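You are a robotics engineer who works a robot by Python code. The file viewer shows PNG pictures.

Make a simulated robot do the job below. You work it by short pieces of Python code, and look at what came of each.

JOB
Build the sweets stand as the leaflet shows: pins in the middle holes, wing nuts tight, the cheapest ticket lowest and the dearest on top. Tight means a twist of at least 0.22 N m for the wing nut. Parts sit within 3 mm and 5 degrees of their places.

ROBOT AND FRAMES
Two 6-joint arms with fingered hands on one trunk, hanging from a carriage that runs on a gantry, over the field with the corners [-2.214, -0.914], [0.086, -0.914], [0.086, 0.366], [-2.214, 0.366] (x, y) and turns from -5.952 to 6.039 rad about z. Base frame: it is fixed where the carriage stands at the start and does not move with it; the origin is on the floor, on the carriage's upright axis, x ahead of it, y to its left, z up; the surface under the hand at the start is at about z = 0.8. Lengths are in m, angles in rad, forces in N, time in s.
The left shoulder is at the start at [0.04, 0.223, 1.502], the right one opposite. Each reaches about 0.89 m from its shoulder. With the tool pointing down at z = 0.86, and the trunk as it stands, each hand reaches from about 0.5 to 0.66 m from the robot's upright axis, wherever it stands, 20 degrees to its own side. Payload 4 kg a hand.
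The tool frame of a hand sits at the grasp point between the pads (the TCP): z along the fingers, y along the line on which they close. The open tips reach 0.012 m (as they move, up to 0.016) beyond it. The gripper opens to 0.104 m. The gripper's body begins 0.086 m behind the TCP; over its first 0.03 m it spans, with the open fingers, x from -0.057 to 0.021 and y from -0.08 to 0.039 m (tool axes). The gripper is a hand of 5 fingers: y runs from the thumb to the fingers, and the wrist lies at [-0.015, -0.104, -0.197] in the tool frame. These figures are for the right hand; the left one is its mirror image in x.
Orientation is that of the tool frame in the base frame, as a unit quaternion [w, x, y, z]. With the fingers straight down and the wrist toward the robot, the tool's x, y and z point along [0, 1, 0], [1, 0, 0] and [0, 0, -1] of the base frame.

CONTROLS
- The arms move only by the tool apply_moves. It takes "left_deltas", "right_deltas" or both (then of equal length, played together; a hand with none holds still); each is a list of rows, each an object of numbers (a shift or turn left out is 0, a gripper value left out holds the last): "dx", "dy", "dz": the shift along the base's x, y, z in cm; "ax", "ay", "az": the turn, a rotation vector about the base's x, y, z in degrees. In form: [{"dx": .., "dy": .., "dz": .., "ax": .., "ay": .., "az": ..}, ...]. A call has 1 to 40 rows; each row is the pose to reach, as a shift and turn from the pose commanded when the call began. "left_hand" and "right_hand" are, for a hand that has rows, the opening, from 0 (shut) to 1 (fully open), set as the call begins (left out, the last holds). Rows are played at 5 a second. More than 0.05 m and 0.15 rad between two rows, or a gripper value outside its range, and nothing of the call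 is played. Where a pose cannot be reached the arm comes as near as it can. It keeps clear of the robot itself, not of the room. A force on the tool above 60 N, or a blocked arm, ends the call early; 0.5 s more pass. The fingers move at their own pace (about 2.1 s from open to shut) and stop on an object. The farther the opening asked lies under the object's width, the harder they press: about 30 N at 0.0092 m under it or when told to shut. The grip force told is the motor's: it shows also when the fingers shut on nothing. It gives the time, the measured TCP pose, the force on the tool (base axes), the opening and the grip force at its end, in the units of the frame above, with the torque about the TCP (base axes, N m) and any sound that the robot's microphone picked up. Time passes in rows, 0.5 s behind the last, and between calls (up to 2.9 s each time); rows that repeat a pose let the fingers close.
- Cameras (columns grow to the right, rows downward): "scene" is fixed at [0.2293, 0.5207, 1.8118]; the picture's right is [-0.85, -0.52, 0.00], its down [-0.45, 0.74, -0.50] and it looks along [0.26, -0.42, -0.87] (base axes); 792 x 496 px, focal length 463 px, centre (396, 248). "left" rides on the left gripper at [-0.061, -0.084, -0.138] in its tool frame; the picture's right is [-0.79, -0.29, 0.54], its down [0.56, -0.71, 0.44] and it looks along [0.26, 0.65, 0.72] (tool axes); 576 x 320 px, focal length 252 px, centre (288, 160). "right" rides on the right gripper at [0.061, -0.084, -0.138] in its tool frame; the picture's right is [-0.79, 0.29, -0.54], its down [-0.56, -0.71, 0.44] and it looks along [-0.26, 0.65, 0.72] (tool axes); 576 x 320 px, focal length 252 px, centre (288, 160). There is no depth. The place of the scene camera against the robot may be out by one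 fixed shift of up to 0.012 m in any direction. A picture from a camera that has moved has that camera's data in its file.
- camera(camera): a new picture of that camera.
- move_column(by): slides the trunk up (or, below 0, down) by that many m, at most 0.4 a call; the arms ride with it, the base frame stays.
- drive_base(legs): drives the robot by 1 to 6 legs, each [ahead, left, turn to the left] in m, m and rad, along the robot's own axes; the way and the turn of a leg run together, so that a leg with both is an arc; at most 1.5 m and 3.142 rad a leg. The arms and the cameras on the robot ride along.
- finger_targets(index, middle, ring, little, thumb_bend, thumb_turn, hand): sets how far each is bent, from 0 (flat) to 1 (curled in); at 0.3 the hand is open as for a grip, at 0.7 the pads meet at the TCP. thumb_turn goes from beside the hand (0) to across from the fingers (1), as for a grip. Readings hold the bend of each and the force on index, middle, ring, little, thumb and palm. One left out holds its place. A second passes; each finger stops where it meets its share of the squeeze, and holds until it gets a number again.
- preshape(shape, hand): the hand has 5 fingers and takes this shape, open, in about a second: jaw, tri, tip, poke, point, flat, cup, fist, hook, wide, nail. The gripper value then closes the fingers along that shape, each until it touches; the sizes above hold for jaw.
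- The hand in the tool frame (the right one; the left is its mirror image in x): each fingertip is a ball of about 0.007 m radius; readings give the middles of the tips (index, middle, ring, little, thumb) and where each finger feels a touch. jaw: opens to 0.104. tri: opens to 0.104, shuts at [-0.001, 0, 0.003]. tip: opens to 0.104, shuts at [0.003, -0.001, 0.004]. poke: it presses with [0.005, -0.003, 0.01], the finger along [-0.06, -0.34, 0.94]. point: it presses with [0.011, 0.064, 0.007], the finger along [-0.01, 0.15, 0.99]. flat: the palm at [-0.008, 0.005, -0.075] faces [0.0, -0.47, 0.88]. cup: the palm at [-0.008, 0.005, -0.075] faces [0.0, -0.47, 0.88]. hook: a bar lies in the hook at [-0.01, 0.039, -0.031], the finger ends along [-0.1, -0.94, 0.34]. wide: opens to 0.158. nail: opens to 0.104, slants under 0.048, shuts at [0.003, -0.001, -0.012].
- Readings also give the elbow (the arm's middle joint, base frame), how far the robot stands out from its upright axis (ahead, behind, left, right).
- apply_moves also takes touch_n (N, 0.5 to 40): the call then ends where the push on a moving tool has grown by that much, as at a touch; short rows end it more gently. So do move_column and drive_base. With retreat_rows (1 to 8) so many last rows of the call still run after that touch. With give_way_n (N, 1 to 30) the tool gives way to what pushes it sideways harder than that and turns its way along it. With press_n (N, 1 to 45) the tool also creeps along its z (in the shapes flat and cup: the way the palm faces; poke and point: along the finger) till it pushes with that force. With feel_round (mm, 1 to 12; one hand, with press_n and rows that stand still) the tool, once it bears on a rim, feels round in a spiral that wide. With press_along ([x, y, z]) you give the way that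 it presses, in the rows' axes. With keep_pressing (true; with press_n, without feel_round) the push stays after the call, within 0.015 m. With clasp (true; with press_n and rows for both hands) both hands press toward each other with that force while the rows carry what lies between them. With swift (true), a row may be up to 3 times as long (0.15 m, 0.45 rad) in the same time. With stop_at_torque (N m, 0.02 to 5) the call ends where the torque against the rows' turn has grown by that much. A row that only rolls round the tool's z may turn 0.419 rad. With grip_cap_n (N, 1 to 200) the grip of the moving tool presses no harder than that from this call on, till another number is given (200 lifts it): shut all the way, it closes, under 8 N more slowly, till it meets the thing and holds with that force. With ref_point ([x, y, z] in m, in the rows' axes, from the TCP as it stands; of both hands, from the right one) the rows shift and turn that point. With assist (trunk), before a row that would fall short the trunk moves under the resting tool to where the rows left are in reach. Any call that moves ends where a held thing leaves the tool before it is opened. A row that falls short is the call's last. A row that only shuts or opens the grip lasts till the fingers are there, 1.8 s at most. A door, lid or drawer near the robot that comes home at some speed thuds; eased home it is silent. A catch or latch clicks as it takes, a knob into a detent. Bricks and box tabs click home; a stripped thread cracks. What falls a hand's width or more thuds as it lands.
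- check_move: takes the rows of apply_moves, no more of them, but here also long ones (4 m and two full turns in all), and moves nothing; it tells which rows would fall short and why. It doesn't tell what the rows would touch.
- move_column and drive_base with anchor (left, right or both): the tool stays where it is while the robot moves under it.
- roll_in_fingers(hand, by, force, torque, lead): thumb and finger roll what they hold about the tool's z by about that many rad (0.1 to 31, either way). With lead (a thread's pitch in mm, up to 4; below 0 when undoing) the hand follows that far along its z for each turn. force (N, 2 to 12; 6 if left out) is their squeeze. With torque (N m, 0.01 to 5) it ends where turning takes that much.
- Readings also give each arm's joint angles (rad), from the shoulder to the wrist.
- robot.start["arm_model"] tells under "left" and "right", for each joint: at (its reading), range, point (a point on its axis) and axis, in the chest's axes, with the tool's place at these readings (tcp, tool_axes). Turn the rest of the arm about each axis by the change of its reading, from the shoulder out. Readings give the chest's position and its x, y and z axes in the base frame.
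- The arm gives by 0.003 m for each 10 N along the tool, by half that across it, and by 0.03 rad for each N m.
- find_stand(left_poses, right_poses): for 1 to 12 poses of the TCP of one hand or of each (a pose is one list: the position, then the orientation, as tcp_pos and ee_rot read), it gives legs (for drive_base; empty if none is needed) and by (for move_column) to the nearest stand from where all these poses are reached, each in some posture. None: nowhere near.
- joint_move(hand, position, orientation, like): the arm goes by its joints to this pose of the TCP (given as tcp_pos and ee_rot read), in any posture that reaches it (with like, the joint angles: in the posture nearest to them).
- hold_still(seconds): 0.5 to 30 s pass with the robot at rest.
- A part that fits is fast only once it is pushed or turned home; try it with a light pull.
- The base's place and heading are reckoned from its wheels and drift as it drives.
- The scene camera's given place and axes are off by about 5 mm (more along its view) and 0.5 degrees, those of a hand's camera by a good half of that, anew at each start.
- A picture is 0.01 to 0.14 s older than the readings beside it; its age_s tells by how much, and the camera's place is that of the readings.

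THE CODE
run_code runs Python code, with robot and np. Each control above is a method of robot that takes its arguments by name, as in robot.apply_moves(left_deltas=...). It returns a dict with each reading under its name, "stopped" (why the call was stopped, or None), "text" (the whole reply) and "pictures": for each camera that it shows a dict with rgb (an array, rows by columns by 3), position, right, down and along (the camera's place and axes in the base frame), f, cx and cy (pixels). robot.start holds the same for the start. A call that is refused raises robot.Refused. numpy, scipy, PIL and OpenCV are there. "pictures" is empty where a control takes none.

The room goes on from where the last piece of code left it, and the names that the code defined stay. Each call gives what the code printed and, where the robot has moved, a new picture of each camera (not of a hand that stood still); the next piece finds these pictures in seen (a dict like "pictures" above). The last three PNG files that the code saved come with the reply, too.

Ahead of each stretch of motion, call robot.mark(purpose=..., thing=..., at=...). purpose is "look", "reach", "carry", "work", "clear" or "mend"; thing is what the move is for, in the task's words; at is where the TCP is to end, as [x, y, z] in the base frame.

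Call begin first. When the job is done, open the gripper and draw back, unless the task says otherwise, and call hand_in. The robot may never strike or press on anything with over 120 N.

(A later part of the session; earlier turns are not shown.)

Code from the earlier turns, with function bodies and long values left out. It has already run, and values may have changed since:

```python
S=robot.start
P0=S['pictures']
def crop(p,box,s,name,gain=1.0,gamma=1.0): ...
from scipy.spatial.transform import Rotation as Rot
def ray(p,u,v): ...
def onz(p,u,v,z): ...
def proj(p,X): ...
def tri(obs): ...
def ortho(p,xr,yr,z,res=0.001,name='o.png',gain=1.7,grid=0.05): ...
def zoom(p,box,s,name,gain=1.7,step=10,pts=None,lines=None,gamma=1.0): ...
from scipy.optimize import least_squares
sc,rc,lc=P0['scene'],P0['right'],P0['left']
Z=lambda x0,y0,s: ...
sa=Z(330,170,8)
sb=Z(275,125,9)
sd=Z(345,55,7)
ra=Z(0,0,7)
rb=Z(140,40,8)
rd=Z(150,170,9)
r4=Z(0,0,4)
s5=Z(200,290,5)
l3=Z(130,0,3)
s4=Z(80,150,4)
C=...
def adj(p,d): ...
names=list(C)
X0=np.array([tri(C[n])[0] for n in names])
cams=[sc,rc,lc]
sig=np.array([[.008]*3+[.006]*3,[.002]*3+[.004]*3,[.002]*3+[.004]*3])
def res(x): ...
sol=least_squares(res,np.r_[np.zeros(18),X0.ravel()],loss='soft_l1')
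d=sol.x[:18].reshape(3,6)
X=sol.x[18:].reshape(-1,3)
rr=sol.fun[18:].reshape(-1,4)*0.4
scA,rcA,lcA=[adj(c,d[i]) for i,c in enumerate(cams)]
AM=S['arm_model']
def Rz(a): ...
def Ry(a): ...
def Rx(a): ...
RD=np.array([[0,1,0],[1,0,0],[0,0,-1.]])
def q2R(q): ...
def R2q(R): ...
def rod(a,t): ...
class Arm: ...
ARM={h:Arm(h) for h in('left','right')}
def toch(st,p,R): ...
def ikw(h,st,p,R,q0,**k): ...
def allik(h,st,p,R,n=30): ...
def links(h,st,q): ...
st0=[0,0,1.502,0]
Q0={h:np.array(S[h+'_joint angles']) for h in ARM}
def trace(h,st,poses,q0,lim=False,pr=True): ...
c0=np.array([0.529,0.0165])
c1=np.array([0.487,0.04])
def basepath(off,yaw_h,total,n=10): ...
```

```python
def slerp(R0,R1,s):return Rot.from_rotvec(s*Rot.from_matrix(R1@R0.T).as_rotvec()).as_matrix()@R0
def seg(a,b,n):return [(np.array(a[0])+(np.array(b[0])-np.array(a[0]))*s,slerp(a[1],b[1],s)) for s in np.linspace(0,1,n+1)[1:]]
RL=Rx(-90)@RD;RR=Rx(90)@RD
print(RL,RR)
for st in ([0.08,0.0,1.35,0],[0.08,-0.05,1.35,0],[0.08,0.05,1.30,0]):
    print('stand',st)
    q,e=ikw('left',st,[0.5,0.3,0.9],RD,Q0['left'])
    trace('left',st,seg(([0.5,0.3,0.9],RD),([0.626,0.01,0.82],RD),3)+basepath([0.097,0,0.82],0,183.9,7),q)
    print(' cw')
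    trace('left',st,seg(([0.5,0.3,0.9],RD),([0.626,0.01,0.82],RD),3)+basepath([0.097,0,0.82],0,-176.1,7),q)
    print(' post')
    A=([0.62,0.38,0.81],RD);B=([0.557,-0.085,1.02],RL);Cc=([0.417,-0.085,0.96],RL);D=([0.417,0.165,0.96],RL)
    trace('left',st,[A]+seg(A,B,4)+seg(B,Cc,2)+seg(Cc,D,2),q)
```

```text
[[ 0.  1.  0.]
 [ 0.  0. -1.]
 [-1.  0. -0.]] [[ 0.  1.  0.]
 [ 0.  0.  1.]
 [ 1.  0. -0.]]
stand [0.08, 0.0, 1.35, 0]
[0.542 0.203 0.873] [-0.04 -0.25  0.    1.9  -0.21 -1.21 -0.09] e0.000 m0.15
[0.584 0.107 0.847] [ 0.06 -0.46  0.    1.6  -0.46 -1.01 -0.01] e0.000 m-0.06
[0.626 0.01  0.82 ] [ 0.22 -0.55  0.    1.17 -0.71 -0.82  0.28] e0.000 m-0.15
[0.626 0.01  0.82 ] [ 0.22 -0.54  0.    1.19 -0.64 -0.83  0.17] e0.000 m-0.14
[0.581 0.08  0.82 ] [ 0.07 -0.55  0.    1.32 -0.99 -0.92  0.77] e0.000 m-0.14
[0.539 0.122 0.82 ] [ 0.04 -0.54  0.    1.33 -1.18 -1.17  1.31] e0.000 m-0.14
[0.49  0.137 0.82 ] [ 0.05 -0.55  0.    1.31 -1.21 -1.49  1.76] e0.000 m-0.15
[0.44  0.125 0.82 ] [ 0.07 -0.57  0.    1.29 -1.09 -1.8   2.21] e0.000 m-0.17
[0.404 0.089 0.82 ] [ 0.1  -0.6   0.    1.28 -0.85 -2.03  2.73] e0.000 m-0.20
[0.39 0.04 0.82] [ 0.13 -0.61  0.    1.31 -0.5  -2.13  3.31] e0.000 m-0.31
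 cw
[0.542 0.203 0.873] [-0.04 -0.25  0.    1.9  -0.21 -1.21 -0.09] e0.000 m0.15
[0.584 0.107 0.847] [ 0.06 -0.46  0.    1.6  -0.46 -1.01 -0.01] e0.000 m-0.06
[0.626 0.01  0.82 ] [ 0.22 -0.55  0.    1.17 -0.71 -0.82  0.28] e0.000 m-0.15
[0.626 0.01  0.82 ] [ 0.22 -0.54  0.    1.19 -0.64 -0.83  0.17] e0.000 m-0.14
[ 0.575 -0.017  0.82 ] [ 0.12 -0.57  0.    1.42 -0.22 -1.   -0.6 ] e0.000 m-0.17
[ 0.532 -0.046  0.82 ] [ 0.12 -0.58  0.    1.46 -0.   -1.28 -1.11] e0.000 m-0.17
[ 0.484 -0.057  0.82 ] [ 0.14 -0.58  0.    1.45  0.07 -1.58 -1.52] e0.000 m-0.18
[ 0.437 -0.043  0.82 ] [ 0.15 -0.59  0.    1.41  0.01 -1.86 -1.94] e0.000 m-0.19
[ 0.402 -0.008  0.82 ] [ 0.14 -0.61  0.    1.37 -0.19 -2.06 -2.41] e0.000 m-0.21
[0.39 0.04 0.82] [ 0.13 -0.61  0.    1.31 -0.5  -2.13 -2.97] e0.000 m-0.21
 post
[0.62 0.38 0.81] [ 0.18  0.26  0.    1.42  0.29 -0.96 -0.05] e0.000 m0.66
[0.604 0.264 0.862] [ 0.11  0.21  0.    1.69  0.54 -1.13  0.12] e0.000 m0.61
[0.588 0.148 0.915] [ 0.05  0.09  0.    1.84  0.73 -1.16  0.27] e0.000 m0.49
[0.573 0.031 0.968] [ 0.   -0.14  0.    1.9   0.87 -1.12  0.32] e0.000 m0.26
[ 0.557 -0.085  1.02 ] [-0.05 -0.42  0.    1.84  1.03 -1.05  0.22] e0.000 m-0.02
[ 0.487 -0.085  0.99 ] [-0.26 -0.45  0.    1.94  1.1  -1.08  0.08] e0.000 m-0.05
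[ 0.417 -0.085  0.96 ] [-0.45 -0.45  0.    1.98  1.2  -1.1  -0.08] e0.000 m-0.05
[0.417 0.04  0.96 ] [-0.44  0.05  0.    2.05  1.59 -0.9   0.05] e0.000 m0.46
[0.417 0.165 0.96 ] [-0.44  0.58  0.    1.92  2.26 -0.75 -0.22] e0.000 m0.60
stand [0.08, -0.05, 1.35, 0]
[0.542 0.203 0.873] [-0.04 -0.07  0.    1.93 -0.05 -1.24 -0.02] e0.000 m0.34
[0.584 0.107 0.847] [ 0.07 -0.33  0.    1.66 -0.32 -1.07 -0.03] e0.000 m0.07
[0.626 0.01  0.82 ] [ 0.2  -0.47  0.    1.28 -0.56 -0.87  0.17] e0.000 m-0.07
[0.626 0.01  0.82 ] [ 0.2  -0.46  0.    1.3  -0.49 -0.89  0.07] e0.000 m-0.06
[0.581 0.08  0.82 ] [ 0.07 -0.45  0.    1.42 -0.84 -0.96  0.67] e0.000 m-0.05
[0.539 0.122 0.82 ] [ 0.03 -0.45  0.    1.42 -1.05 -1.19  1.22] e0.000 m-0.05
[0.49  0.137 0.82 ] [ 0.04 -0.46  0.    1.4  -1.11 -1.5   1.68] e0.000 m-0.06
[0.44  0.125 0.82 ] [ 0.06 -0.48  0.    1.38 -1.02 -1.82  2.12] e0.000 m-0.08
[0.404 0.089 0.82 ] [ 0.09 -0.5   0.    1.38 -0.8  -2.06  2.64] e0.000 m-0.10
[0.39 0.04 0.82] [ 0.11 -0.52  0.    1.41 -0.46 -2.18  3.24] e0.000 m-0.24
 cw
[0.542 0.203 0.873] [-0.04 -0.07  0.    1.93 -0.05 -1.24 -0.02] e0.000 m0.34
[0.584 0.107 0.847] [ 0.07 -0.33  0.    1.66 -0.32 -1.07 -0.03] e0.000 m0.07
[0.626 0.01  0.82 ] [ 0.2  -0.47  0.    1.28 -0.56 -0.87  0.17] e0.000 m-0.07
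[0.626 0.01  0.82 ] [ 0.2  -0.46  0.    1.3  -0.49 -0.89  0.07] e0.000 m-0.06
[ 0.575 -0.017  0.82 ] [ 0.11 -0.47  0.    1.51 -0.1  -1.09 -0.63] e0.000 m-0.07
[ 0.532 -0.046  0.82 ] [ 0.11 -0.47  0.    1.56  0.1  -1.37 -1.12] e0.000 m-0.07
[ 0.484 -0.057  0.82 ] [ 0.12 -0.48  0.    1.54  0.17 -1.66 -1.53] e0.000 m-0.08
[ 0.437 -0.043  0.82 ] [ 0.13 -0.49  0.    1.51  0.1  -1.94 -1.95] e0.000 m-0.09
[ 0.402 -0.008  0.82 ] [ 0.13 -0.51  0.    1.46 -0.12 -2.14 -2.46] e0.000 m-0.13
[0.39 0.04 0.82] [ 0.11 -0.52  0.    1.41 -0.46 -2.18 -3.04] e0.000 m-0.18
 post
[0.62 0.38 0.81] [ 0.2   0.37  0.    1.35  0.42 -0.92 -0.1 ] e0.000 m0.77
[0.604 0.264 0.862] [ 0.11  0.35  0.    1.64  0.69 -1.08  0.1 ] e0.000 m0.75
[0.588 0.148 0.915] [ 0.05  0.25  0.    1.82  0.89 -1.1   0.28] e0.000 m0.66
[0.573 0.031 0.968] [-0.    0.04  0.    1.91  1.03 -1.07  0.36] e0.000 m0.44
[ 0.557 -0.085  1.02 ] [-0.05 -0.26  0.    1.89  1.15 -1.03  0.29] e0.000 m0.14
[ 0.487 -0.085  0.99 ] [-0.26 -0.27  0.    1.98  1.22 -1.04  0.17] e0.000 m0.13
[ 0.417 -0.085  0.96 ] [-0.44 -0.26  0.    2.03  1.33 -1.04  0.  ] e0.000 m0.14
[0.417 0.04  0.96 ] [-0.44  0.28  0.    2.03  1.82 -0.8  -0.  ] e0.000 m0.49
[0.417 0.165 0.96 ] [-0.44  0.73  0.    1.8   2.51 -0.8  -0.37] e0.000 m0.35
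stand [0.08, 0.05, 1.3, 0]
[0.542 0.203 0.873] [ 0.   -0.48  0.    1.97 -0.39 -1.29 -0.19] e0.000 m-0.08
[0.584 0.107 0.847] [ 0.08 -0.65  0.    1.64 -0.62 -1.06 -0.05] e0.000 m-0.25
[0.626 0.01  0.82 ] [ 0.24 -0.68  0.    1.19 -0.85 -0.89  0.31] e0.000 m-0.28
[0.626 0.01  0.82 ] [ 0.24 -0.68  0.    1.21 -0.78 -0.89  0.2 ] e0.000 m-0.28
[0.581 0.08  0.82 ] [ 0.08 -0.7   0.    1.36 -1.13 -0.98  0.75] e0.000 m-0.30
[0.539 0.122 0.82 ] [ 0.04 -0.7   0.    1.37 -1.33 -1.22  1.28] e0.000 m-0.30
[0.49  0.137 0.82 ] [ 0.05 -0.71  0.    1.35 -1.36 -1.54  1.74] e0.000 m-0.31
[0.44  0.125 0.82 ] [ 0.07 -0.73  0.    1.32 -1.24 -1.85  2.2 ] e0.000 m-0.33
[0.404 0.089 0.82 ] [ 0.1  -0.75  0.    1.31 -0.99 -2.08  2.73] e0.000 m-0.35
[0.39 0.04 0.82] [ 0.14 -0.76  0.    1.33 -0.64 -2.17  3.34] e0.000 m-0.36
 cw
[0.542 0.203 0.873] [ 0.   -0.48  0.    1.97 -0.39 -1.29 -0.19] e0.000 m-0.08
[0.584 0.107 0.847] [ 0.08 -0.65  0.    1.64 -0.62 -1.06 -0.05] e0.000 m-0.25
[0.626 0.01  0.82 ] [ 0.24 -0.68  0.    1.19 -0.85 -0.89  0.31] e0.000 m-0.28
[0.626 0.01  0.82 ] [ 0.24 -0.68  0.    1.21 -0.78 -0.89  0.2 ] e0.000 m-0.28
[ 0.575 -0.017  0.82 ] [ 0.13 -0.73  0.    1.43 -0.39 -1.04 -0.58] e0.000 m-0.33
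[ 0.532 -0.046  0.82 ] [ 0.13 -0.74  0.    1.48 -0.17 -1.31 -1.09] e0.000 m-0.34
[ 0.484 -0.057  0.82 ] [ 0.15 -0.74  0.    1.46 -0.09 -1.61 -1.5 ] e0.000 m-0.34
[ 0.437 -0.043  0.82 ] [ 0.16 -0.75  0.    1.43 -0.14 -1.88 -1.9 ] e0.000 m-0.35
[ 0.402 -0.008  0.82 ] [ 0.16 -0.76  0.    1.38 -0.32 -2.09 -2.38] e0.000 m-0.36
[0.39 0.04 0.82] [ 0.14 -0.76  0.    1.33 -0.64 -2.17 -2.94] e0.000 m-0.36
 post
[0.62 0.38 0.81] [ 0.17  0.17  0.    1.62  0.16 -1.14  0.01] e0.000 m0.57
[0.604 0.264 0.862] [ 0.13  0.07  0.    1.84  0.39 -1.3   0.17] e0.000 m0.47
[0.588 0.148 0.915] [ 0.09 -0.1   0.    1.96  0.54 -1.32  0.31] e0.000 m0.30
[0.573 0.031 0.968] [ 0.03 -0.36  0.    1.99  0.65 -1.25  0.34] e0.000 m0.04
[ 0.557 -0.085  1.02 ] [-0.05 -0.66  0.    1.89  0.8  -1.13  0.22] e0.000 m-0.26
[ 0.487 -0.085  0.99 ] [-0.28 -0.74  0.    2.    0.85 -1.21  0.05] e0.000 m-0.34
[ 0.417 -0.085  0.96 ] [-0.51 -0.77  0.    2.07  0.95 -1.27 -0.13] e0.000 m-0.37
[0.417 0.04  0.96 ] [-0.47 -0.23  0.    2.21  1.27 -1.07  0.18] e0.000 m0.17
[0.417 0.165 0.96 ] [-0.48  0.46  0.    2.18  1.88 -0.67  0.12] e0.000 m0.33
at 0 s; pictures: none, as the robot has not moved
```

```python
def onpl(p,u,v,ax,val):
    o,d=ray(p,u,v); return o+d*(val-o[ax])/d[ax]
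bl=onz(scA,*s4(520,1022),0.803);br=onz(scA,*s4(998,428),0.803);print('leaf',bl,br,onpl(scA,*s4(40,705),1,bl[1]),onpl(scA,*s4(697,52),1,br[1]))
print('table',onz(scA,*sd(365,65),0.8),onz(scA,*sd(1385,470),0.8),onz(scA,*s4(192,880),0.8))
for X in (0.885,0.89,0.9):
    a=onpl(scA,*sd(445,0),0,X);b=onpl(scA,*sd(445,30),0,X);print('wallshelf',a,b,onz(scA,*sd(1012,205),a[2]),onpl(scA,*sd(1008,240),1,a[1]))
zoom(P0['scene'],(400,0,600,110),6,'a.png');
zoom(P0['right'],(270,110,480,320),5,'b.png');
for st in ([0.08,-0.11,1.36,0],[0.08,-0.14,1.40,0]):
    print('stand',st)
    q,e=ikw('left',st,[0.5,0.3,0.9],RD,Q0['left'])
    for off,yh,tot in (([0.07,-0.125,0.825],-90,183.9),([-0.07,-0.125,0.825],-90,183.9),([0.07,0.125,0.825],90,-176.1),([-0.07,0.125,0.825],90,-176.1)):
        print(off,yh,tot);pa=basepath(off,yh,tot,7)
        trace('left',st,seg(([0.5,0.3,0.9],RD),pa[0],2)+pa[1:],q)
```

```text
leaf [0.6765 0.5634 0.803 ] [0.6662 0.1438 0.803 ] [0.8733 0.5634 1.0048] [0.8112 0.1438 1.0706]
table [ 0.8894 -0.5487  0.8   ] [ 0.3889 -0.551   0.8   ] [0.8837 0.6003 0.8   ]
wallshelf [ 0.885  -0.6142  0.7929] [ 0.885  -0.6147  0.7758] [ 0.5956 -0.6243  0.7929] [ 0.5909 -0.6142  0.7828]
wallshelf [ 0.89   -0.6229  0.785 ] [ 0.89   -0.6234  0.7679] [ 0.5984 -0.6331  0.785 ] [ 0.5937 -0.6229  0.7749]
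wallshelf [ 0.9    -0.6404  0.7694] [ 0.9    -0.6409  0.752 ] [ 0.6039 -0.6507  0.7694] [ 0.5991 -0.6404  0.7591]
stand [0.08, -0.11, 1.36, 0]
[0.07, -0.125, 0.825] -90 183.9
[0.545 0.094 0.862] [ 0.07  0.04  0.    1.82  0.5  -1.42 -0.77] e0.000 m0.44
[ 0.59  -0.113  0.825] [ 0.49 -0.34  0.    1.05  0.35 -1.51 -1.49] e0.000 m0.07
[ 0.613 -0.044  0.825] [ 0.35 -0.24  0.    1.3   0.33 -1.34 -1.08] e0.000 m0.16
[0.63  0.032 0.825] [ 0.26 -0.17  0.    1.42  0.19 -1.13 -0.6 ] e0.000 m0.23
[0.614 0.106 0.825] [ 0.15 -0.13  0.    1.51 -0.11 -1.01 -0.03] e0.000 m0.27
[0.563 0.161 0.825] [ 0.02 -0.13  0.    1.6  -0.47 -1.05  0.58] e0.000 m0.27
[0.491 0.183 0.825] [-0.1  -0.19  0.    1.66 -0.76 -1.24  1.12] e0.000 m0.21
[0.417 0.165 0.825] [-0.17 -0.31  0.    1.69 -0.95 -1.5   1.58] e0.000 m0.09
[-0.07, -0.125, 0.825] -90 183.9
[0.475 0.098 0.862] [-0.14  0.07  0.    2.03  0.52 -1.42 -0.75] e0.000 m0.47
[ 0.451 -0.103  0.825] [ 0.03 -0.48  0.    1.64  0.16 -1.71 -1.59] e0.000 m-0.08
[ 0.488 -0.107  0.825] [-0.02 -0.53  0.    1.68  0.07 -1.38 -1.19] e0.000 m-0.13
[ 0.555 -0.086  0.825] [ 0.05 -0.52  0.    1.55 -0.14 -1.06 -0.65] e0.000 m-0.12
[ 0.61  -0.034  0.825] [ 0.15 -0.45  0.    1.37 -0.49 -0.89  0.07] e0.000 m-0.05
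[0.63  0.039 0.825] [ 0.22 -0.36  0.    1.23 -0.79 -0.97  0.77] e0.000 m0.04
[0.611 0.112 0.825] [ 0.26 -0.28  0.    1.19 -0.89 -1.23  1.28] e0.000 m0.12
[0.557 0.165 0.825] [ 0.25 -0.22  0.    1.23 -0.85 -1.54  1.68] e0.000 m0.19
[0.07, 0.125, 0.825] 90 -176.1
[0.554 0.218 0.862] [ 0.03 -0.03  0.    1.69 -0.48 -1.25  0.79] e0.000 m0.37
[0.607 0.136 0.825] [ 0.39 -0.24  0.    1.   -0.87 -1.48  1.72] e0.000 m0.16
[0.621 0.102 0.825] [ 0.28 -0.29  0.    1.16 -0.89 -1.2   1.26] e0.000 m0.12
[0.63  0.035 0.825] [ 0.22 -0.36  0.    1.24 -0.78 -0.97  0.75] e0.000 m0.04
[ 0.61  -0.034  0.825] [ 0.15 -0.45  0.    1.37 -0.49 -0.89  0.07] e0.000 m-0.05
[ 0.557 -0.085  0.825] [ 0.05 -0.52  0.    1.54 -0.16 -1.05 -0.62] e0.000 m-0.11
[ 0.487 -0.103  0.825] [-0.04 -0.53  0.    1.69  0.06 -1.36 -1.16] e0.000 m-0.13
[ 0.417 -0.085  0.825] [-0.09 -0.49  0.    1.79  0.16 -1.72 -1.59] e0.000 m-0.09
[-0.07, 0.125, 0.825] 90 -176.1
[0.484 0.223 0.862] [-0.17 -0.02  0.    1.89 -0.47 -1.25  0.78] e0.000 m0.38
[0.468 0.146 0.825] [-0.04 -0.32  0.    1.55 -0.97 -1.48  1.56] e0.000 m0.08
[0.504 0.179 0.825] [-0.07 -0.19  0.    1.64 -0.75 -1.22  1.08] e0.000 m0.21
[0.566 0.16  0.825] [ 0.02 -0.13  0.    1.59 -0.45 -1.05  0.56] e0.000 m0.27
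[0.614 0.106 0.825] [ 0.15 -0.13  0.    1.51 -0.11 -1.01 -0.03] e0.000 m0.27
[0.63  0.035 0.825] [ 0.26 -0.17  0.    1.42  0.18 -1.12 -0.58] e0.000 m0.23
[ 0.609 -0.035  0.825] [ 0.32 -0.23  0.    1.34  0.33 -1.33 -1.05] e0.000 m0.17
[ 0.557 -0.085  0.825] [ 0.34 -0.32  0.    1.31  0.34 -1.59 -1.45] e0.000 m0.08
stand [0.08, -0.14, 1.4, 0]
[0.07, -0.125, 0.825] -90 183.9
[0.545 0.094 0.862] [ 0.06  0.12  0.    1.7   0.59 -1.3  -0.82] e0.000 m0.52
[ 0.59  -0.113  0.825] [ 0.52 -0.26  0.    0.92  0.42 -1.42 -1.57] e0.000 m0.14
[ 0.613 -0.044  0.825] [ 0.36 -0.16  0.    1.18  0.43 -1.24 -1.15] e0.000 m0.24
[0.63  0.032 0.825] [ 0.27 -0.09  0.    1.29  0.29 -1.02 -0.65] e0.000 m0.31
[0.614 0.106 0.825] [ 0.15 -0.05  0.    1.38 -0.03 -0.89 -0.03] e0.000 m0.35
[0.563 0.161 0.825] [ 0.02 -0.04  0.    1.46 -0.41 -0.93  0.64] e0.000 m0.36
[0.491 0.183 0.825] [-0.1  -0.09  0.    1.54 -0.69 -1.16  1.21] e0.000 m0.31
[0.417 0.165 0.825] [-0.16 -0.19  0.    1.58 -0.85 -1.45  1.66] e0.000 m0.21
[-0.07, -0.125, 0.825] -90 183.9
[0.475 0.098 0.862] [-0.15  0.17  0.    1.91  0.62 -1.28 -0.79] e0.000 m0.57
[ 0.451 -0.103  0.825] [ 0.04 -0.36  0.    1.56  0.28 -1.63 -1.61] e0.000 m0.04
[ 0.488 -0.107  0.825] [-0.02 -0.4   0.    1.6   0.2  -1.31 -1.19] e0.000 m0.00
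[ 0.555 -0.086  0.825] [ 0.05 -0.4   0.    1.47 -0.03 -0.99 -0.65] e0.000 m-0.00
[ 0.61  -0.034  0.825] [ 0.15 -0.35  0.    1.28 -0.41 -0.8   0.09] e0.000 m0.05
[0.63  0.039 0.825] [ 0.23 -0.27  0.    1.12 -0.74 -0.88  0.83] e0.000 m0.13
[0.611 0.112 0.825] [ 0.27 -0.2   0.    1.07 -0.84 -1.13  1.35] e0.000 m0.20
[0.557 0.165 0.825] [ 0.26 -0.14  0.    1.1  -0.79 -1.44  1.75] e0.000 m0.26
[0.07, 0.125, 0.825] 90 -176.1
[0.554 0.218 0.862] [ 0.02  0.05  0.    1.56 -0.42 -1.13  0.86] e0.000 m0.45
[0.607 0.136 0.825] [ 0.41 -0.17  0.    0.86 -0.82 -1.37  1.78] e0.000 m0.23
[0.621 0.102 0.825] [ 0.29 -0.21  0.    1.03 -0.85 -1.1   1.33] e0.000 m0.19
[0.63  0.035 0.825] [ 0.23 -0.28  0.    1.13 -0.73 -0.87  0.81] e0.000 m0.13
[ 0.61  -0.034  0.825] [ 0.15 -0.35  0.    1.28 -0.41 -0.8   0.09] e0.000 m0.05
[ 0.557 -0.085  0.825] [ 0.06 -0.4   0.    1.46 -0.04 -0.98 -0.62] e0.000 m-0.00
[ 0.487 -0.103  0.825] [-0.03 -0.4   0.    1.61  0.19 -1.29 -1.16] e0.000 m0.00
[ 0.417 -0.085  0.825] [-0.09 -0.35  0.    1.71  0.3  -1.63 -1.58] e0.000 m0.05
[-0.07, 0.125, 0.825] 90 -176.1
[0.484 0.223 0.862] [-0.18  0.08  0.    1.77 -0.4  -1.13  0.87] e0.000 m0.48
[0.468 0.146 0.825] [-0.04 -0.22  0.    1.44 -0.88 -1.42  1.64] e0.000 m0.18
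[0.504 0.179 0.825] [-0.07 -0.09  0.    1.51 -0.68 -1.13  1.17] e0.000 m0.31
[0.566 0.16  0.825] [ 0.03 -0.04  0.    1.46 -0.4  -0.93  0.62] e0.000 m0.36
[0.614 0.106 0.825] [ 0.15 -0.05  0.    1.38 -0.03 -0.89 -0.03] e0.000 m0.35
[0.63  0.035 0.825] [ 0.27 -0.09  0.    1.3   0.28 -1.01 -0.63] e0.000 m0.31
[ 0.609 -0.035  0.825] [ 0.34 -0.15  0.    1.22  0.43 -1.24 -1.11] e0.000 m0.25
[ 0.557 -0.085  0.825] [ 0.35 -0.24  0.    1.2   0.42 -1.5  -1.51] e0.000 m0.17
at 0 s; pictures: a.png, b.png
```

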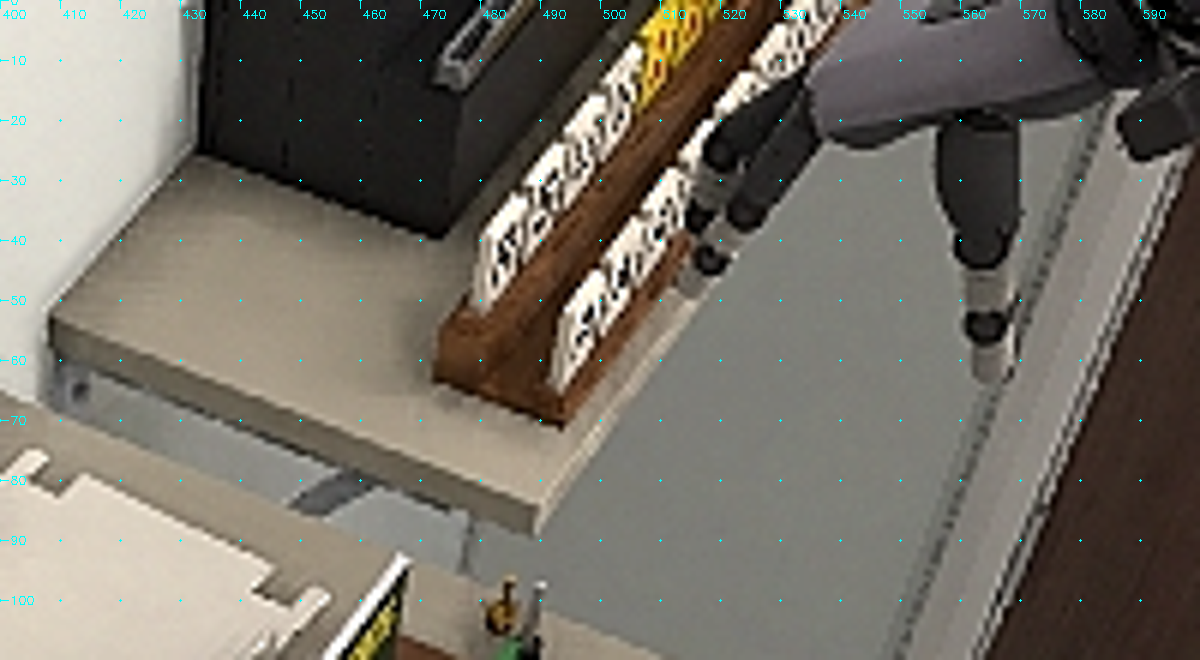

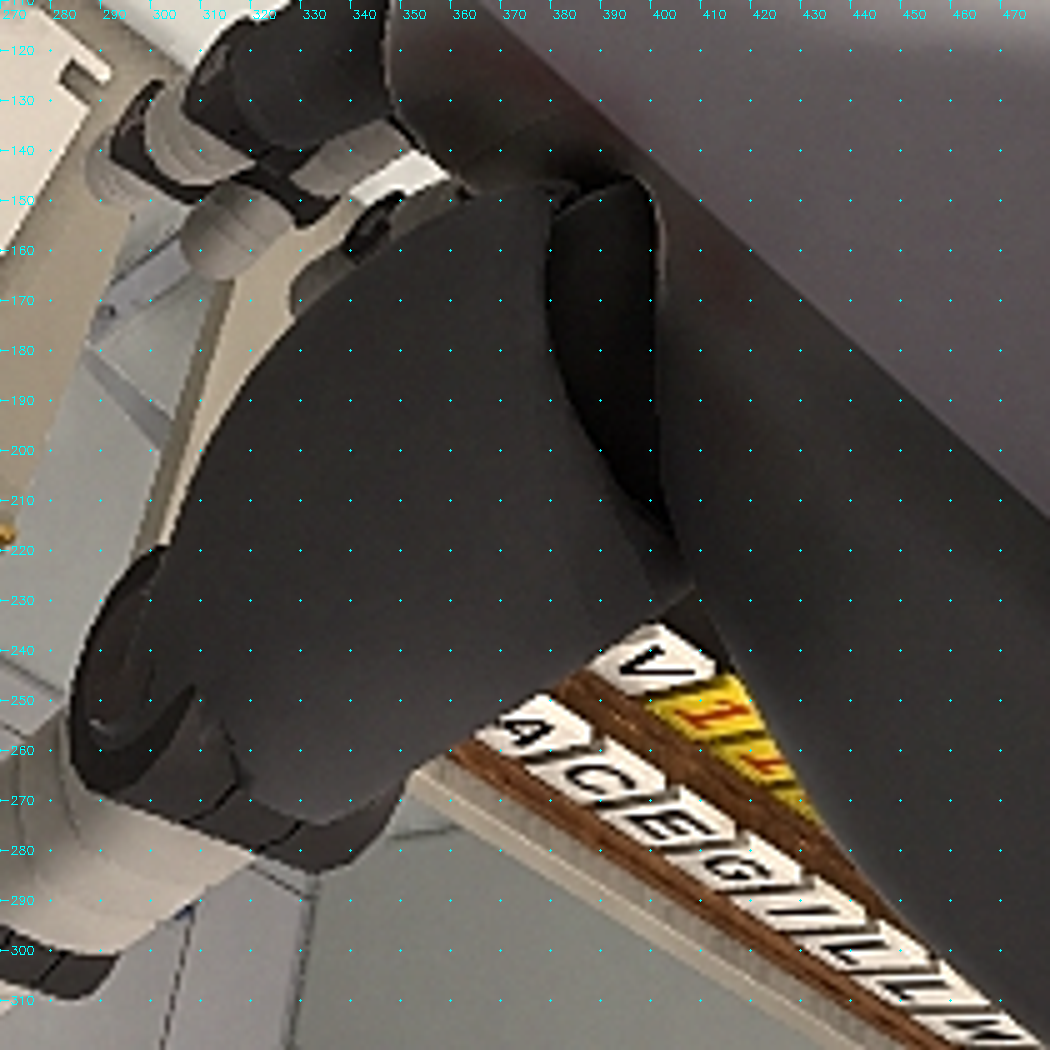

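```python
from scipy.ndimage import gaussian_filter1d
HS=('left','right')
last=dict(S);CMD={};PICS=[]
def meas(h,r=None):
    r=r or last;return np.array(r[h+'_tcp_pos'],float),q2R(r[h+'_ee_rot'])
def stand(r=None):
    r=r or last;c=r['chest position'];a=r['chest axes'];return [c[0],c[1],c[2],float(np.arctan2(a[0][1],a[0][0]))]
for h in HS:CMD[h]=meas(h)
def rpy(R):return np.round(Rot.from_matrix(R@RD.T).as_euler('xyz',degrees=True),1)
def show(r=None,hs=HS,fing=False):
    r=r or last;print('t',r['t'],'stopped:',r['stopped'],'| stand',np.round(stand(r),4))
    for h in hs:
        p,R=meas(h,r);print(' ',h,p,rpy(R),'F',r[h+'_force'],'T',r[h+'_wrist_torque'],'w',r[h+'_width'],'g',r[h+'_grip_force'],'q',np.round(r[h+'_joint angles'],2))
        if fing:print('    ff',r[h+'_finger forces'],'tips',r[h+'_fingertips'])
    ex=[l for l in r['text'].split('\n') if not l.startswith(('left_','right_','t:','trunk travel','robot x','stands out','chest'))]
    if ex:print('  ',' | '.join(ex))
def upd(r,reset=()):
    global last
    last=r
    for h in reset:CMD[h]=meas(h)
    return r
def path_rows(start,wps,v=0.035,w=0.12,sig=0.8,times=None):
    P=[start]+list(wps);T=[0]
    for i,(a,b) in enumerate(zip(P[:-1],P[1:])):
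        vv=b[2] if len(b)>2 else v
        c=max(np.linalg.norm(np.array(b[0])-a[0])/vv,np.linalg.norm(Rot.from_matrix(b[1]@a[1].T).as_rotvec())/w,1e-3)
        T.append(T[-1]+c)
    if times is not None:T=times
    return P,np.array(T)
def sample(P,T,total,sig):
    T=T*total/T[-1];k=10;pad=2.0*sig
    n=int(np.ceil(total+2*pad));pad=(n-total)/2
    ts=np.arange(n*k+1)/k-pad;out=[];qp=None
    for t in np.clip(ts,0,T[-1]):
        i=min(np.searchsorted(T,t,side='right')-1,len(T)-2);s=(t-T[i])/(T[i+1]-T[i])
        q=Rot.from_matrix(slerp(P[i][1],P[i+1][1],s)).as_quat()
        if qp is not None and q@qp<0:q=-q
        qp=q;out.append(np.r_[np.array(P[i][0])*(1-s)+np.array(P[i+1][0])*s,q])
    out=np.array(out)
    if sig>0:out=gaussian_filter1d(out,sig*k,axis=0,mode='nearest')
    rows=[(o[:3],Rot.from_quat(o[3:]).as_matrix()) for o in out[k::k]]
    rows[-1]=(np.array(P[-1][0],float),P[-1][1]);return rows
def plan(left=None,right=None,v=0.035,w=0.12,sig=0.6,sync=False):
    W={h:x for h,x in(('left',left),('right',right)) if x is not None}
    PT={h:path_rows(CMD[h],x,v,w) for h,x in W.items()}
    if sync:
        T=np.r_[0,np.cumsum(np.max([np.diff(t) for _,t in PT.values()],0))];PT={h:(p,T) for h,(p,_) in PT.items()}
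    total=max(t[-1] for _,t in PT.values())
    return {h:sample(p,t,total,sig) for h,(p,t) in PT.items()}
def deltas(h,rows):
    p0,R0=CMD[h];o=[]
    for p,R in rows:
        d=(np.array(p)-p0)*100;a=Rot.from_matrix(R@R0.T).as_rotvec(degrees=True)
        o.append(dict(dx=float(d[0]),dy=float(d[1]),dz=float(d[2]),ax=float(a[0]),ay=float(a[1]),az=float(a[2])))
    return o
def chk(pl,st=None,srv=True):
    for h,rows in pl.items():
        qs=np.array(trace(h,st or stand(),rows,last[h+'_joint angles'],pr=False));a=ARM[h]
        err=max(np.linalg.norm(links(h,st or stand(),q)['tcp']-r[0]) for q,r in zip(qs,rows))
        print(h,len(rows),'rows; err %.3f'%err,'min margin %.2f'%min(a.margin(q) for q in qs),'min|q6| %.2f'%np.abs(qs[:,5]).min(),'max dq %.2f'%np.abs(np.diff(np.vstack([last[h+'_joint angles'],qs]),axis=0)).max(),'end',np.round(qs[-1],2))
    if srv and max(len(r) for r in pl.values())<=40:print(robot.check_move(**{h+'_deltas':deltas(h,r) for h,r in pl.items()})['text'])
def play(pl,hold=0,**kw):
    pl={h:list(r)+[r[-1]]*hold for h,r in pl.items()};n=len(next(iter(pl.values())))
    for i in range(0,n,40):
        part={h:r[i:i+40] for h,r in pl.items()}
        r=robot.apply_moves(**{h+'_deltas':deltas(h,x) for h,x in part.items()},**kw);upd(r)
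        if r['stopped'] or 'press_n' in kw or 'give_way_n' in kw:
            for h in part:CMD[h]=meas(h)
        else:
            for h,x in part.items():CMD[h]=x[-1]
        if r['stopped']:break
    return r
def still(*hs,n=1):return {h:[CMD[h]]*n for h in hs}
def snap(*cs,tag=''):
    o=[]
    for c in cs:
        r=robot.camera(camera=c);p=dict(r['pictures'][c]);p['cam']=c;p['tag']=tag;p['r']={k:v for k,v in (r if 'left_tcp_pos' in r else last).items() if k!='pictures'};p['ep']=EP;p['i']=len(PICS);PICS.append(p);o.append(p)
    return o if len(o)>1 else o[0]
EP=0
for c in('scene','right','left'):
    p=dict(P0[c]);p.update(cam=c,tag='start',r={k:v for k,v in S.items() if k!='pictures'},ep=0,i=len(PICS));PICS.append(p)
robot.mark(purpose='reach',thing='base of the stand',at=[0.591,-0.114,0.828])
r=upd(robot.drive_base(legs=[[0.08,-0.14,0]]),HS);EP=1;show()
print(r['robot x, y, heading'],r['pictures'].keys())
ps=snap('scene','left','right',tag='drive1');print(ps[0]['r'].keys())
```

```text
t 1.7 stopped: None | stand [ 0.0773 -0.1443  1.502   0.0022]
  left [0.6711 0.28   1.0246] [ 0.2 -0.   0.1] F [0.3, 0.1, -0.1] T [0.03, 0.0, -0.02] w 0.1038 g 0.0 q [ 0.37  0.35  0.    1.33  0.39 -1.07 -0.09]
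  right [ 0.51   -0.5835  1.0992] [0. 0. 0.] F [-0.1, -0.2, 0.1] T [0.05, -0.02, -0.01] w 0.1038 g 0.0 q [-0.29  0.9   0.    2.07  0.58 -1.01  0.46]
[0.0804, -0.1495, 0.002] dict_keys([])
dict_keys(['stopped', 'text', 't', 'left_tcp_pos', 'left_ee_rot', 'left_force', 'left_wrist_torque', 'left_width', 'left_grip_force', 'left_shape', 'left_bend', 'left_finger forces', 'left_fingertips', 'left_joint angles', 'left_elbow', 'right_tcp_pos', 'right_ee_rot', 'right_force', 'right_wrist_torque', 'right_width', 'right_grip_force', 'right_shape', 'right_bend', 'right_finger forces', 'right_fingertips', 'right_joint angles', 'right_elbow', 'trunk travel left (down, up)', 'robot x, y, heading', 'stands out', 'chest position', 'chest axes'])
at 2 s; pictures: scene, right, left
```

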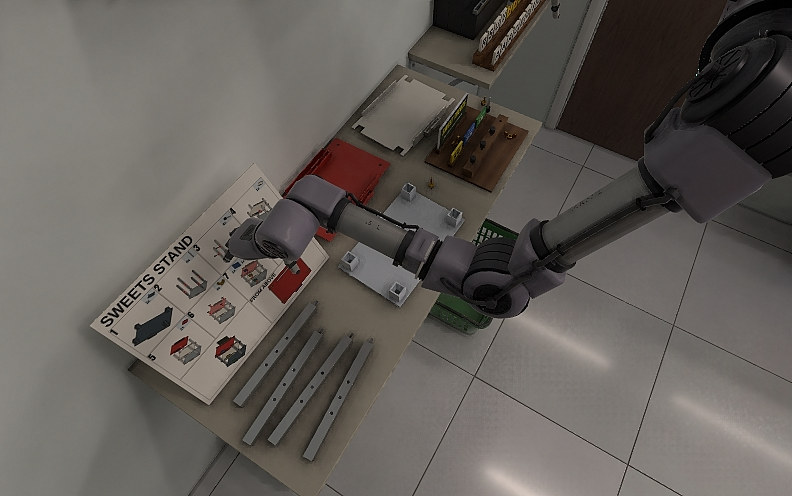

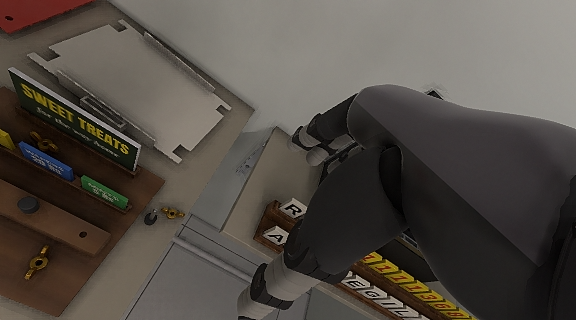

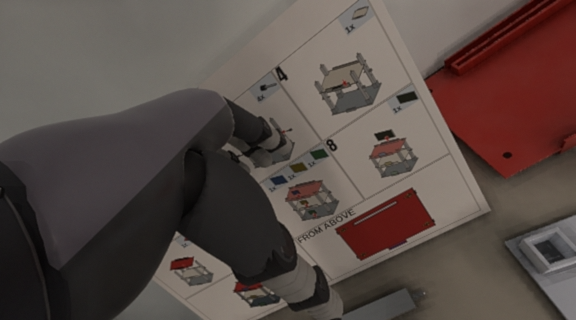

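```python
zoom(ps[1],(240,0,450,200),6,'a.png',step=0,gain=1.8);
zoom(ps[0],(215,285,395,475),6,'b.png',step=0);
zoom(ps[2],(0,120,220,320),6,'c.png',step=10,gain=2);
```

```text
at 2 s; pictures: a.png, b.png, c.png
```

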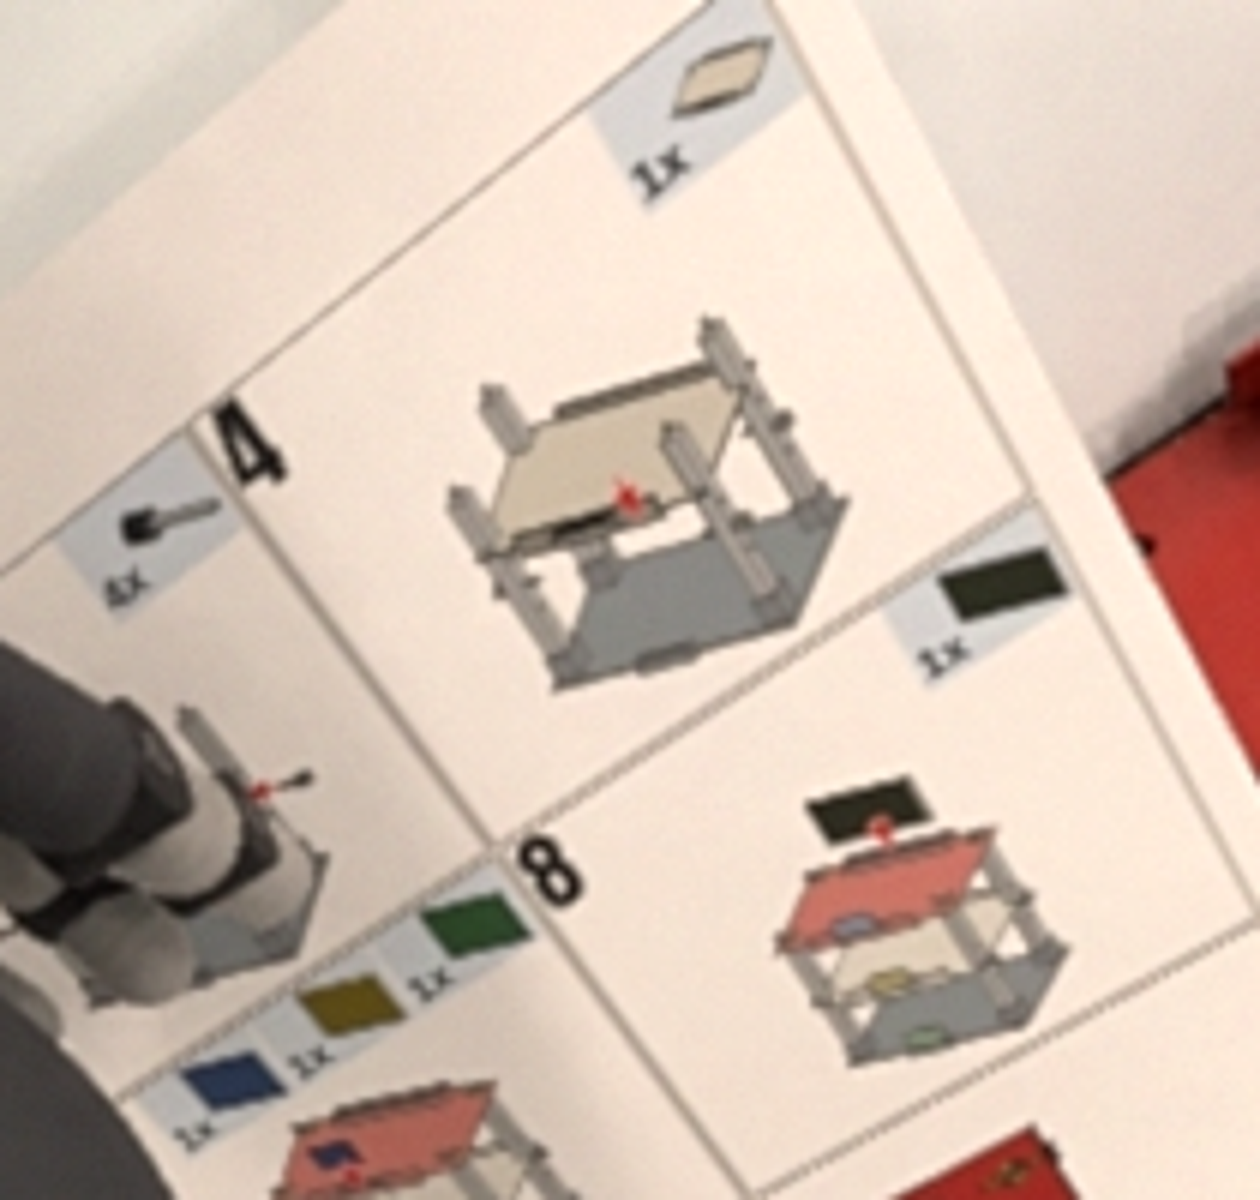

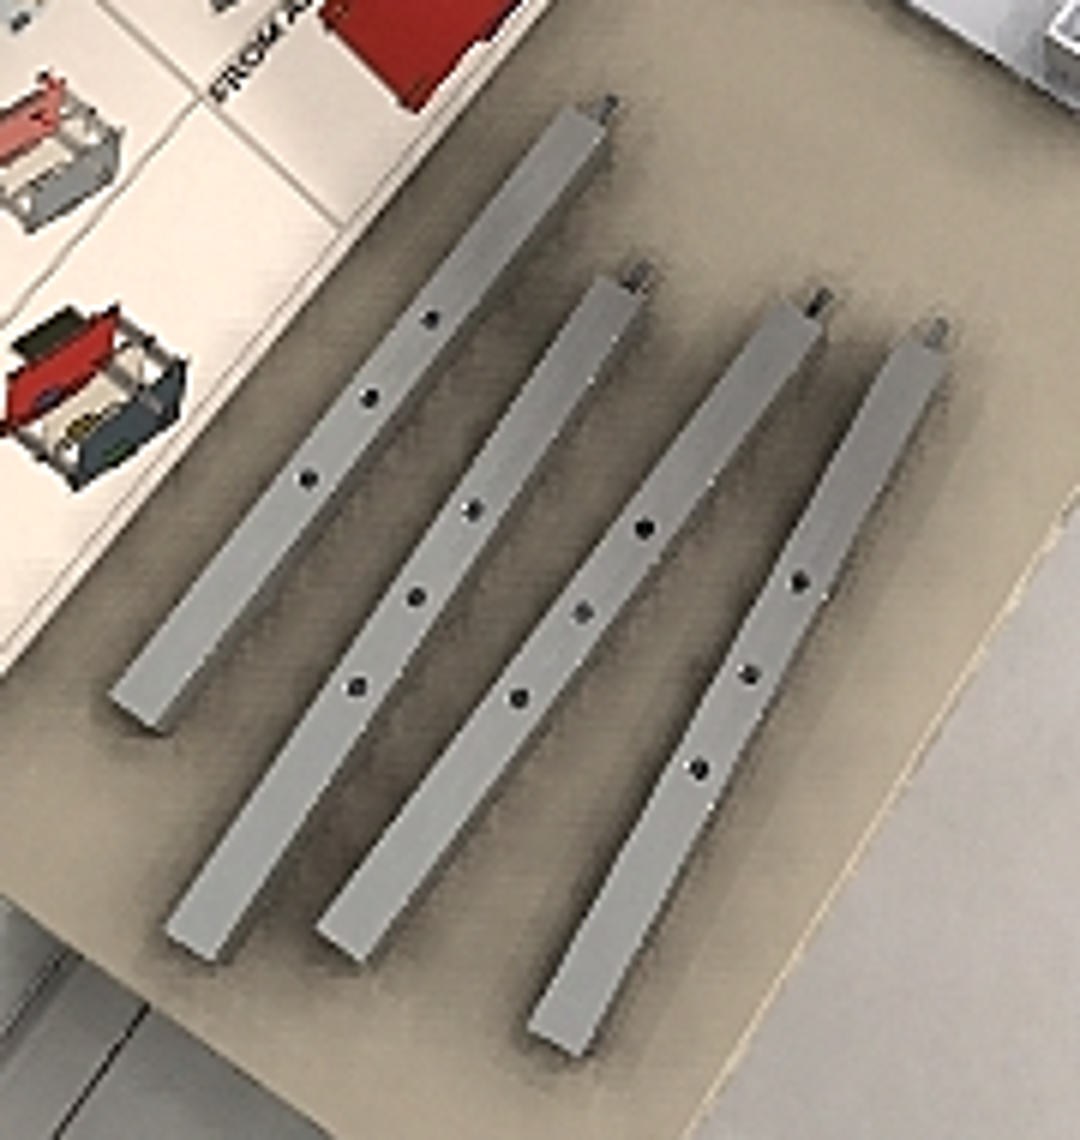

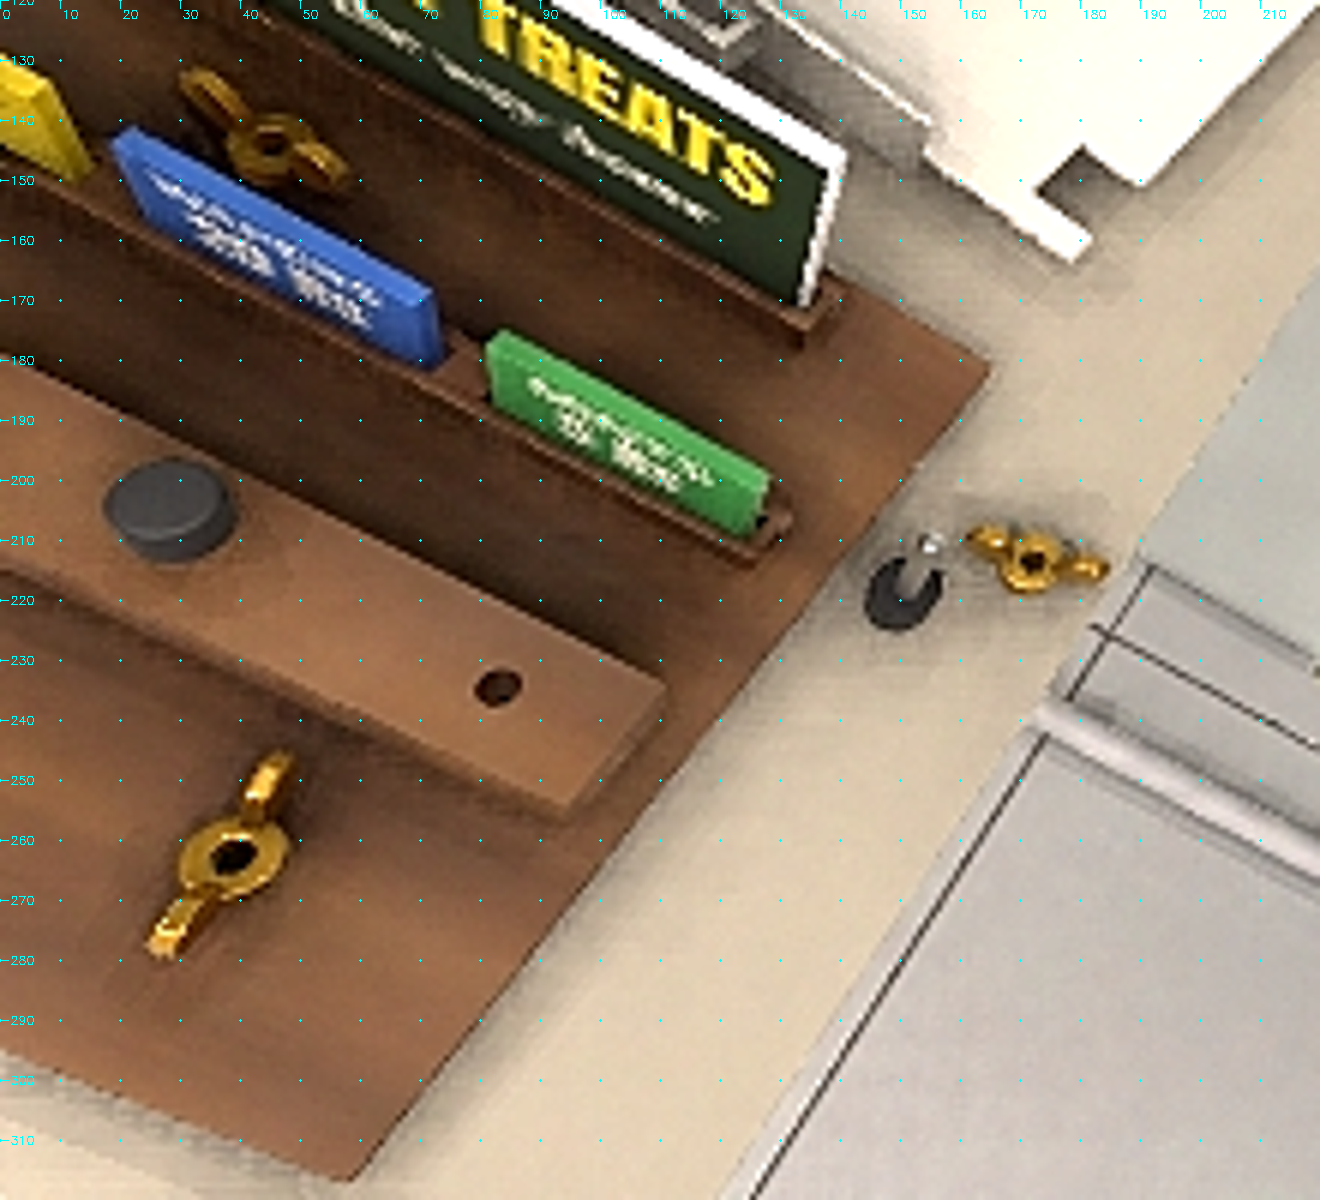

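```python
Rs=Rz(-93.9)@RD
pl=plan(left=[([0.60,0.08,1.02],Rz(-45)@RD),([0.589,-0.114,1.0],Rs)],right=[([0.46,-0.30,1.10],Rz(75)@RD)])
chk(pl)
```

```text
left 17 rows; err 0.000 min margin 0.11 min|q6| 1.07 max dq 0.11 end [ 0.47 -0.3   0.    1.22  0.38 -1.66 -1.47]
right 17 rows; err 0.000 min margin 0.03 min|q6| 1.02 max dq 0.11 end [ 0.05 -0.06  0.    2.2   0.62 -1.97 -0.98]
left hand would fall short: row 15, 16, 17 (row 15: the arm would meet the robot's body; short by 0.026 m and 0.122 rad; another posture of the arm reaches the last pose; with assist the robot looks for a place from which the rows are in reach)
left fingertips at the last pose, as now bent (base frame): [[0.573, -0.17, 0.998], [0.594, -0.172, 0.997], [0.615, -0.174, 1.001], [0.639, -0.171, 1.019], [0.592, -0.054, 0.999]]
right fingertips at the last pose, as now bent (base frame): [[0.464, -0.241, 1.097], [0.485, -0.245, 1.096], [0.505, -0.25, 1.1], [0.527, -0.26, 1.118], [0.445, -0.357, 1.098]]
at 2 s; pictures: scene
```

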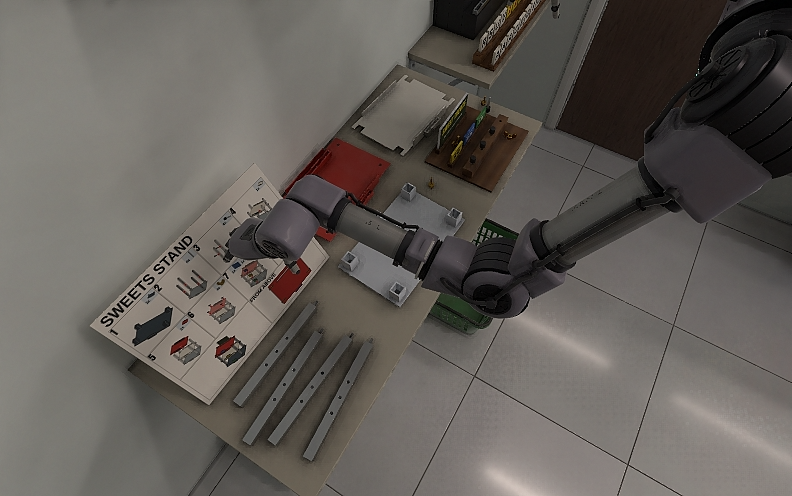

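```python
def tocur(st,p,R):
    pc,Rc=toch(st,p,R);s=stand();Rw=Rz(np.degrees(s[3]));return Rw@pc+np.array(s[:3]),Rw@Rc
def chk_at(st,pl,short=True):
    t=robot.check_move(**{h+'_deltas':deltas(h,[tocur(st,*r[:2]) for r in rows]) for h,rows in pl.items()})['text']
    return ' || '.join(l for l in t.split('\n') if 'fingertips' not in l)
import re
st=stand()
for x,z,yaw in ((0.59,1.0,-94),(0.59,0.93,-94),(0.45,0.93,90),(0.45,1.0,0),(0.55,1.05,0),(0.62,1.1,0),(0.45,1.2,0),(0.7,1.2,0)):
    rows=[([x,y,z],Rz(yaw)@RD) for y in np.arange(0.25,-0.3,-0.015)]
    t=chk_at(st,{'left':rows});m=re.search(r'row (\d+): ([^;]*)',t)
    if m:
        i=int(m.group(1))-1;q=trace('left',st,rows[:i+1],last['left_joint angles'],pr=False)[-1];print(x,z,yaw,'y=%.3f'%rows[i][0][1],np.round(q,2),m.group(2),links('left',st,q)['el']-st[:3])
    else:print(t)
```

```text
0.59 1.0 -94 y=-0.095 [ 0.47 -0.26  0.    1.24  0.42 -1.68 -1.47] the arm would meet the robot's body [ 0.217   0.1356 -0.2831]
0.59 0.93 -94 y=0.250 [ 0.98  0.34  0.    0.02  0.78 -1.41 -2.26] the arm is stretched [ 0.3261  0.3386 -0.1545]
0.45 0.93 90 y=0.145 [-0.06 -0.22  0.    1.48 -0.87 -1.46  1.68] the arm would meet the robot's body [ 0.0503  0.1475 -0.3369]
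0.45 1.0 0 y=0.070 [-0.31 -0.26  0.    2.08 -0.16 -1.11 -0.14] the arm would meet the robot's body [-0.0323  0.1354 -0.3263]
0.55 1.05 0 y=0.070 [ 0.01 -0.22  0.    1.94 -0.18 -1.3  -0.08] the arm would meet the robot's body [ 0.0742  0.1484 -0.3355]
0.62 1.1 0 y=0.055 [ 0.25 -0.24  0.    1.79 -0.22 -1.4  -0.06] the arm would meet the robot's body [ 0.1524  0.1419 -0.3162]
0.45 1.2 0 y=0.250 [-0.47  1.39  0.    2.51  0.74 -0.97  0.88] the arm can't take that pose from this posture [ 0.037   0.5613 -0.0704]
0.7 1.2 0 y=0.010 [ 0.59 -0.32  0.    1.58 -0.32 -1.52 -0.  ] the arm would meet the robot's body [ 0.2468  0.115  -0.2544]
at 2 s; pictures: scene
```

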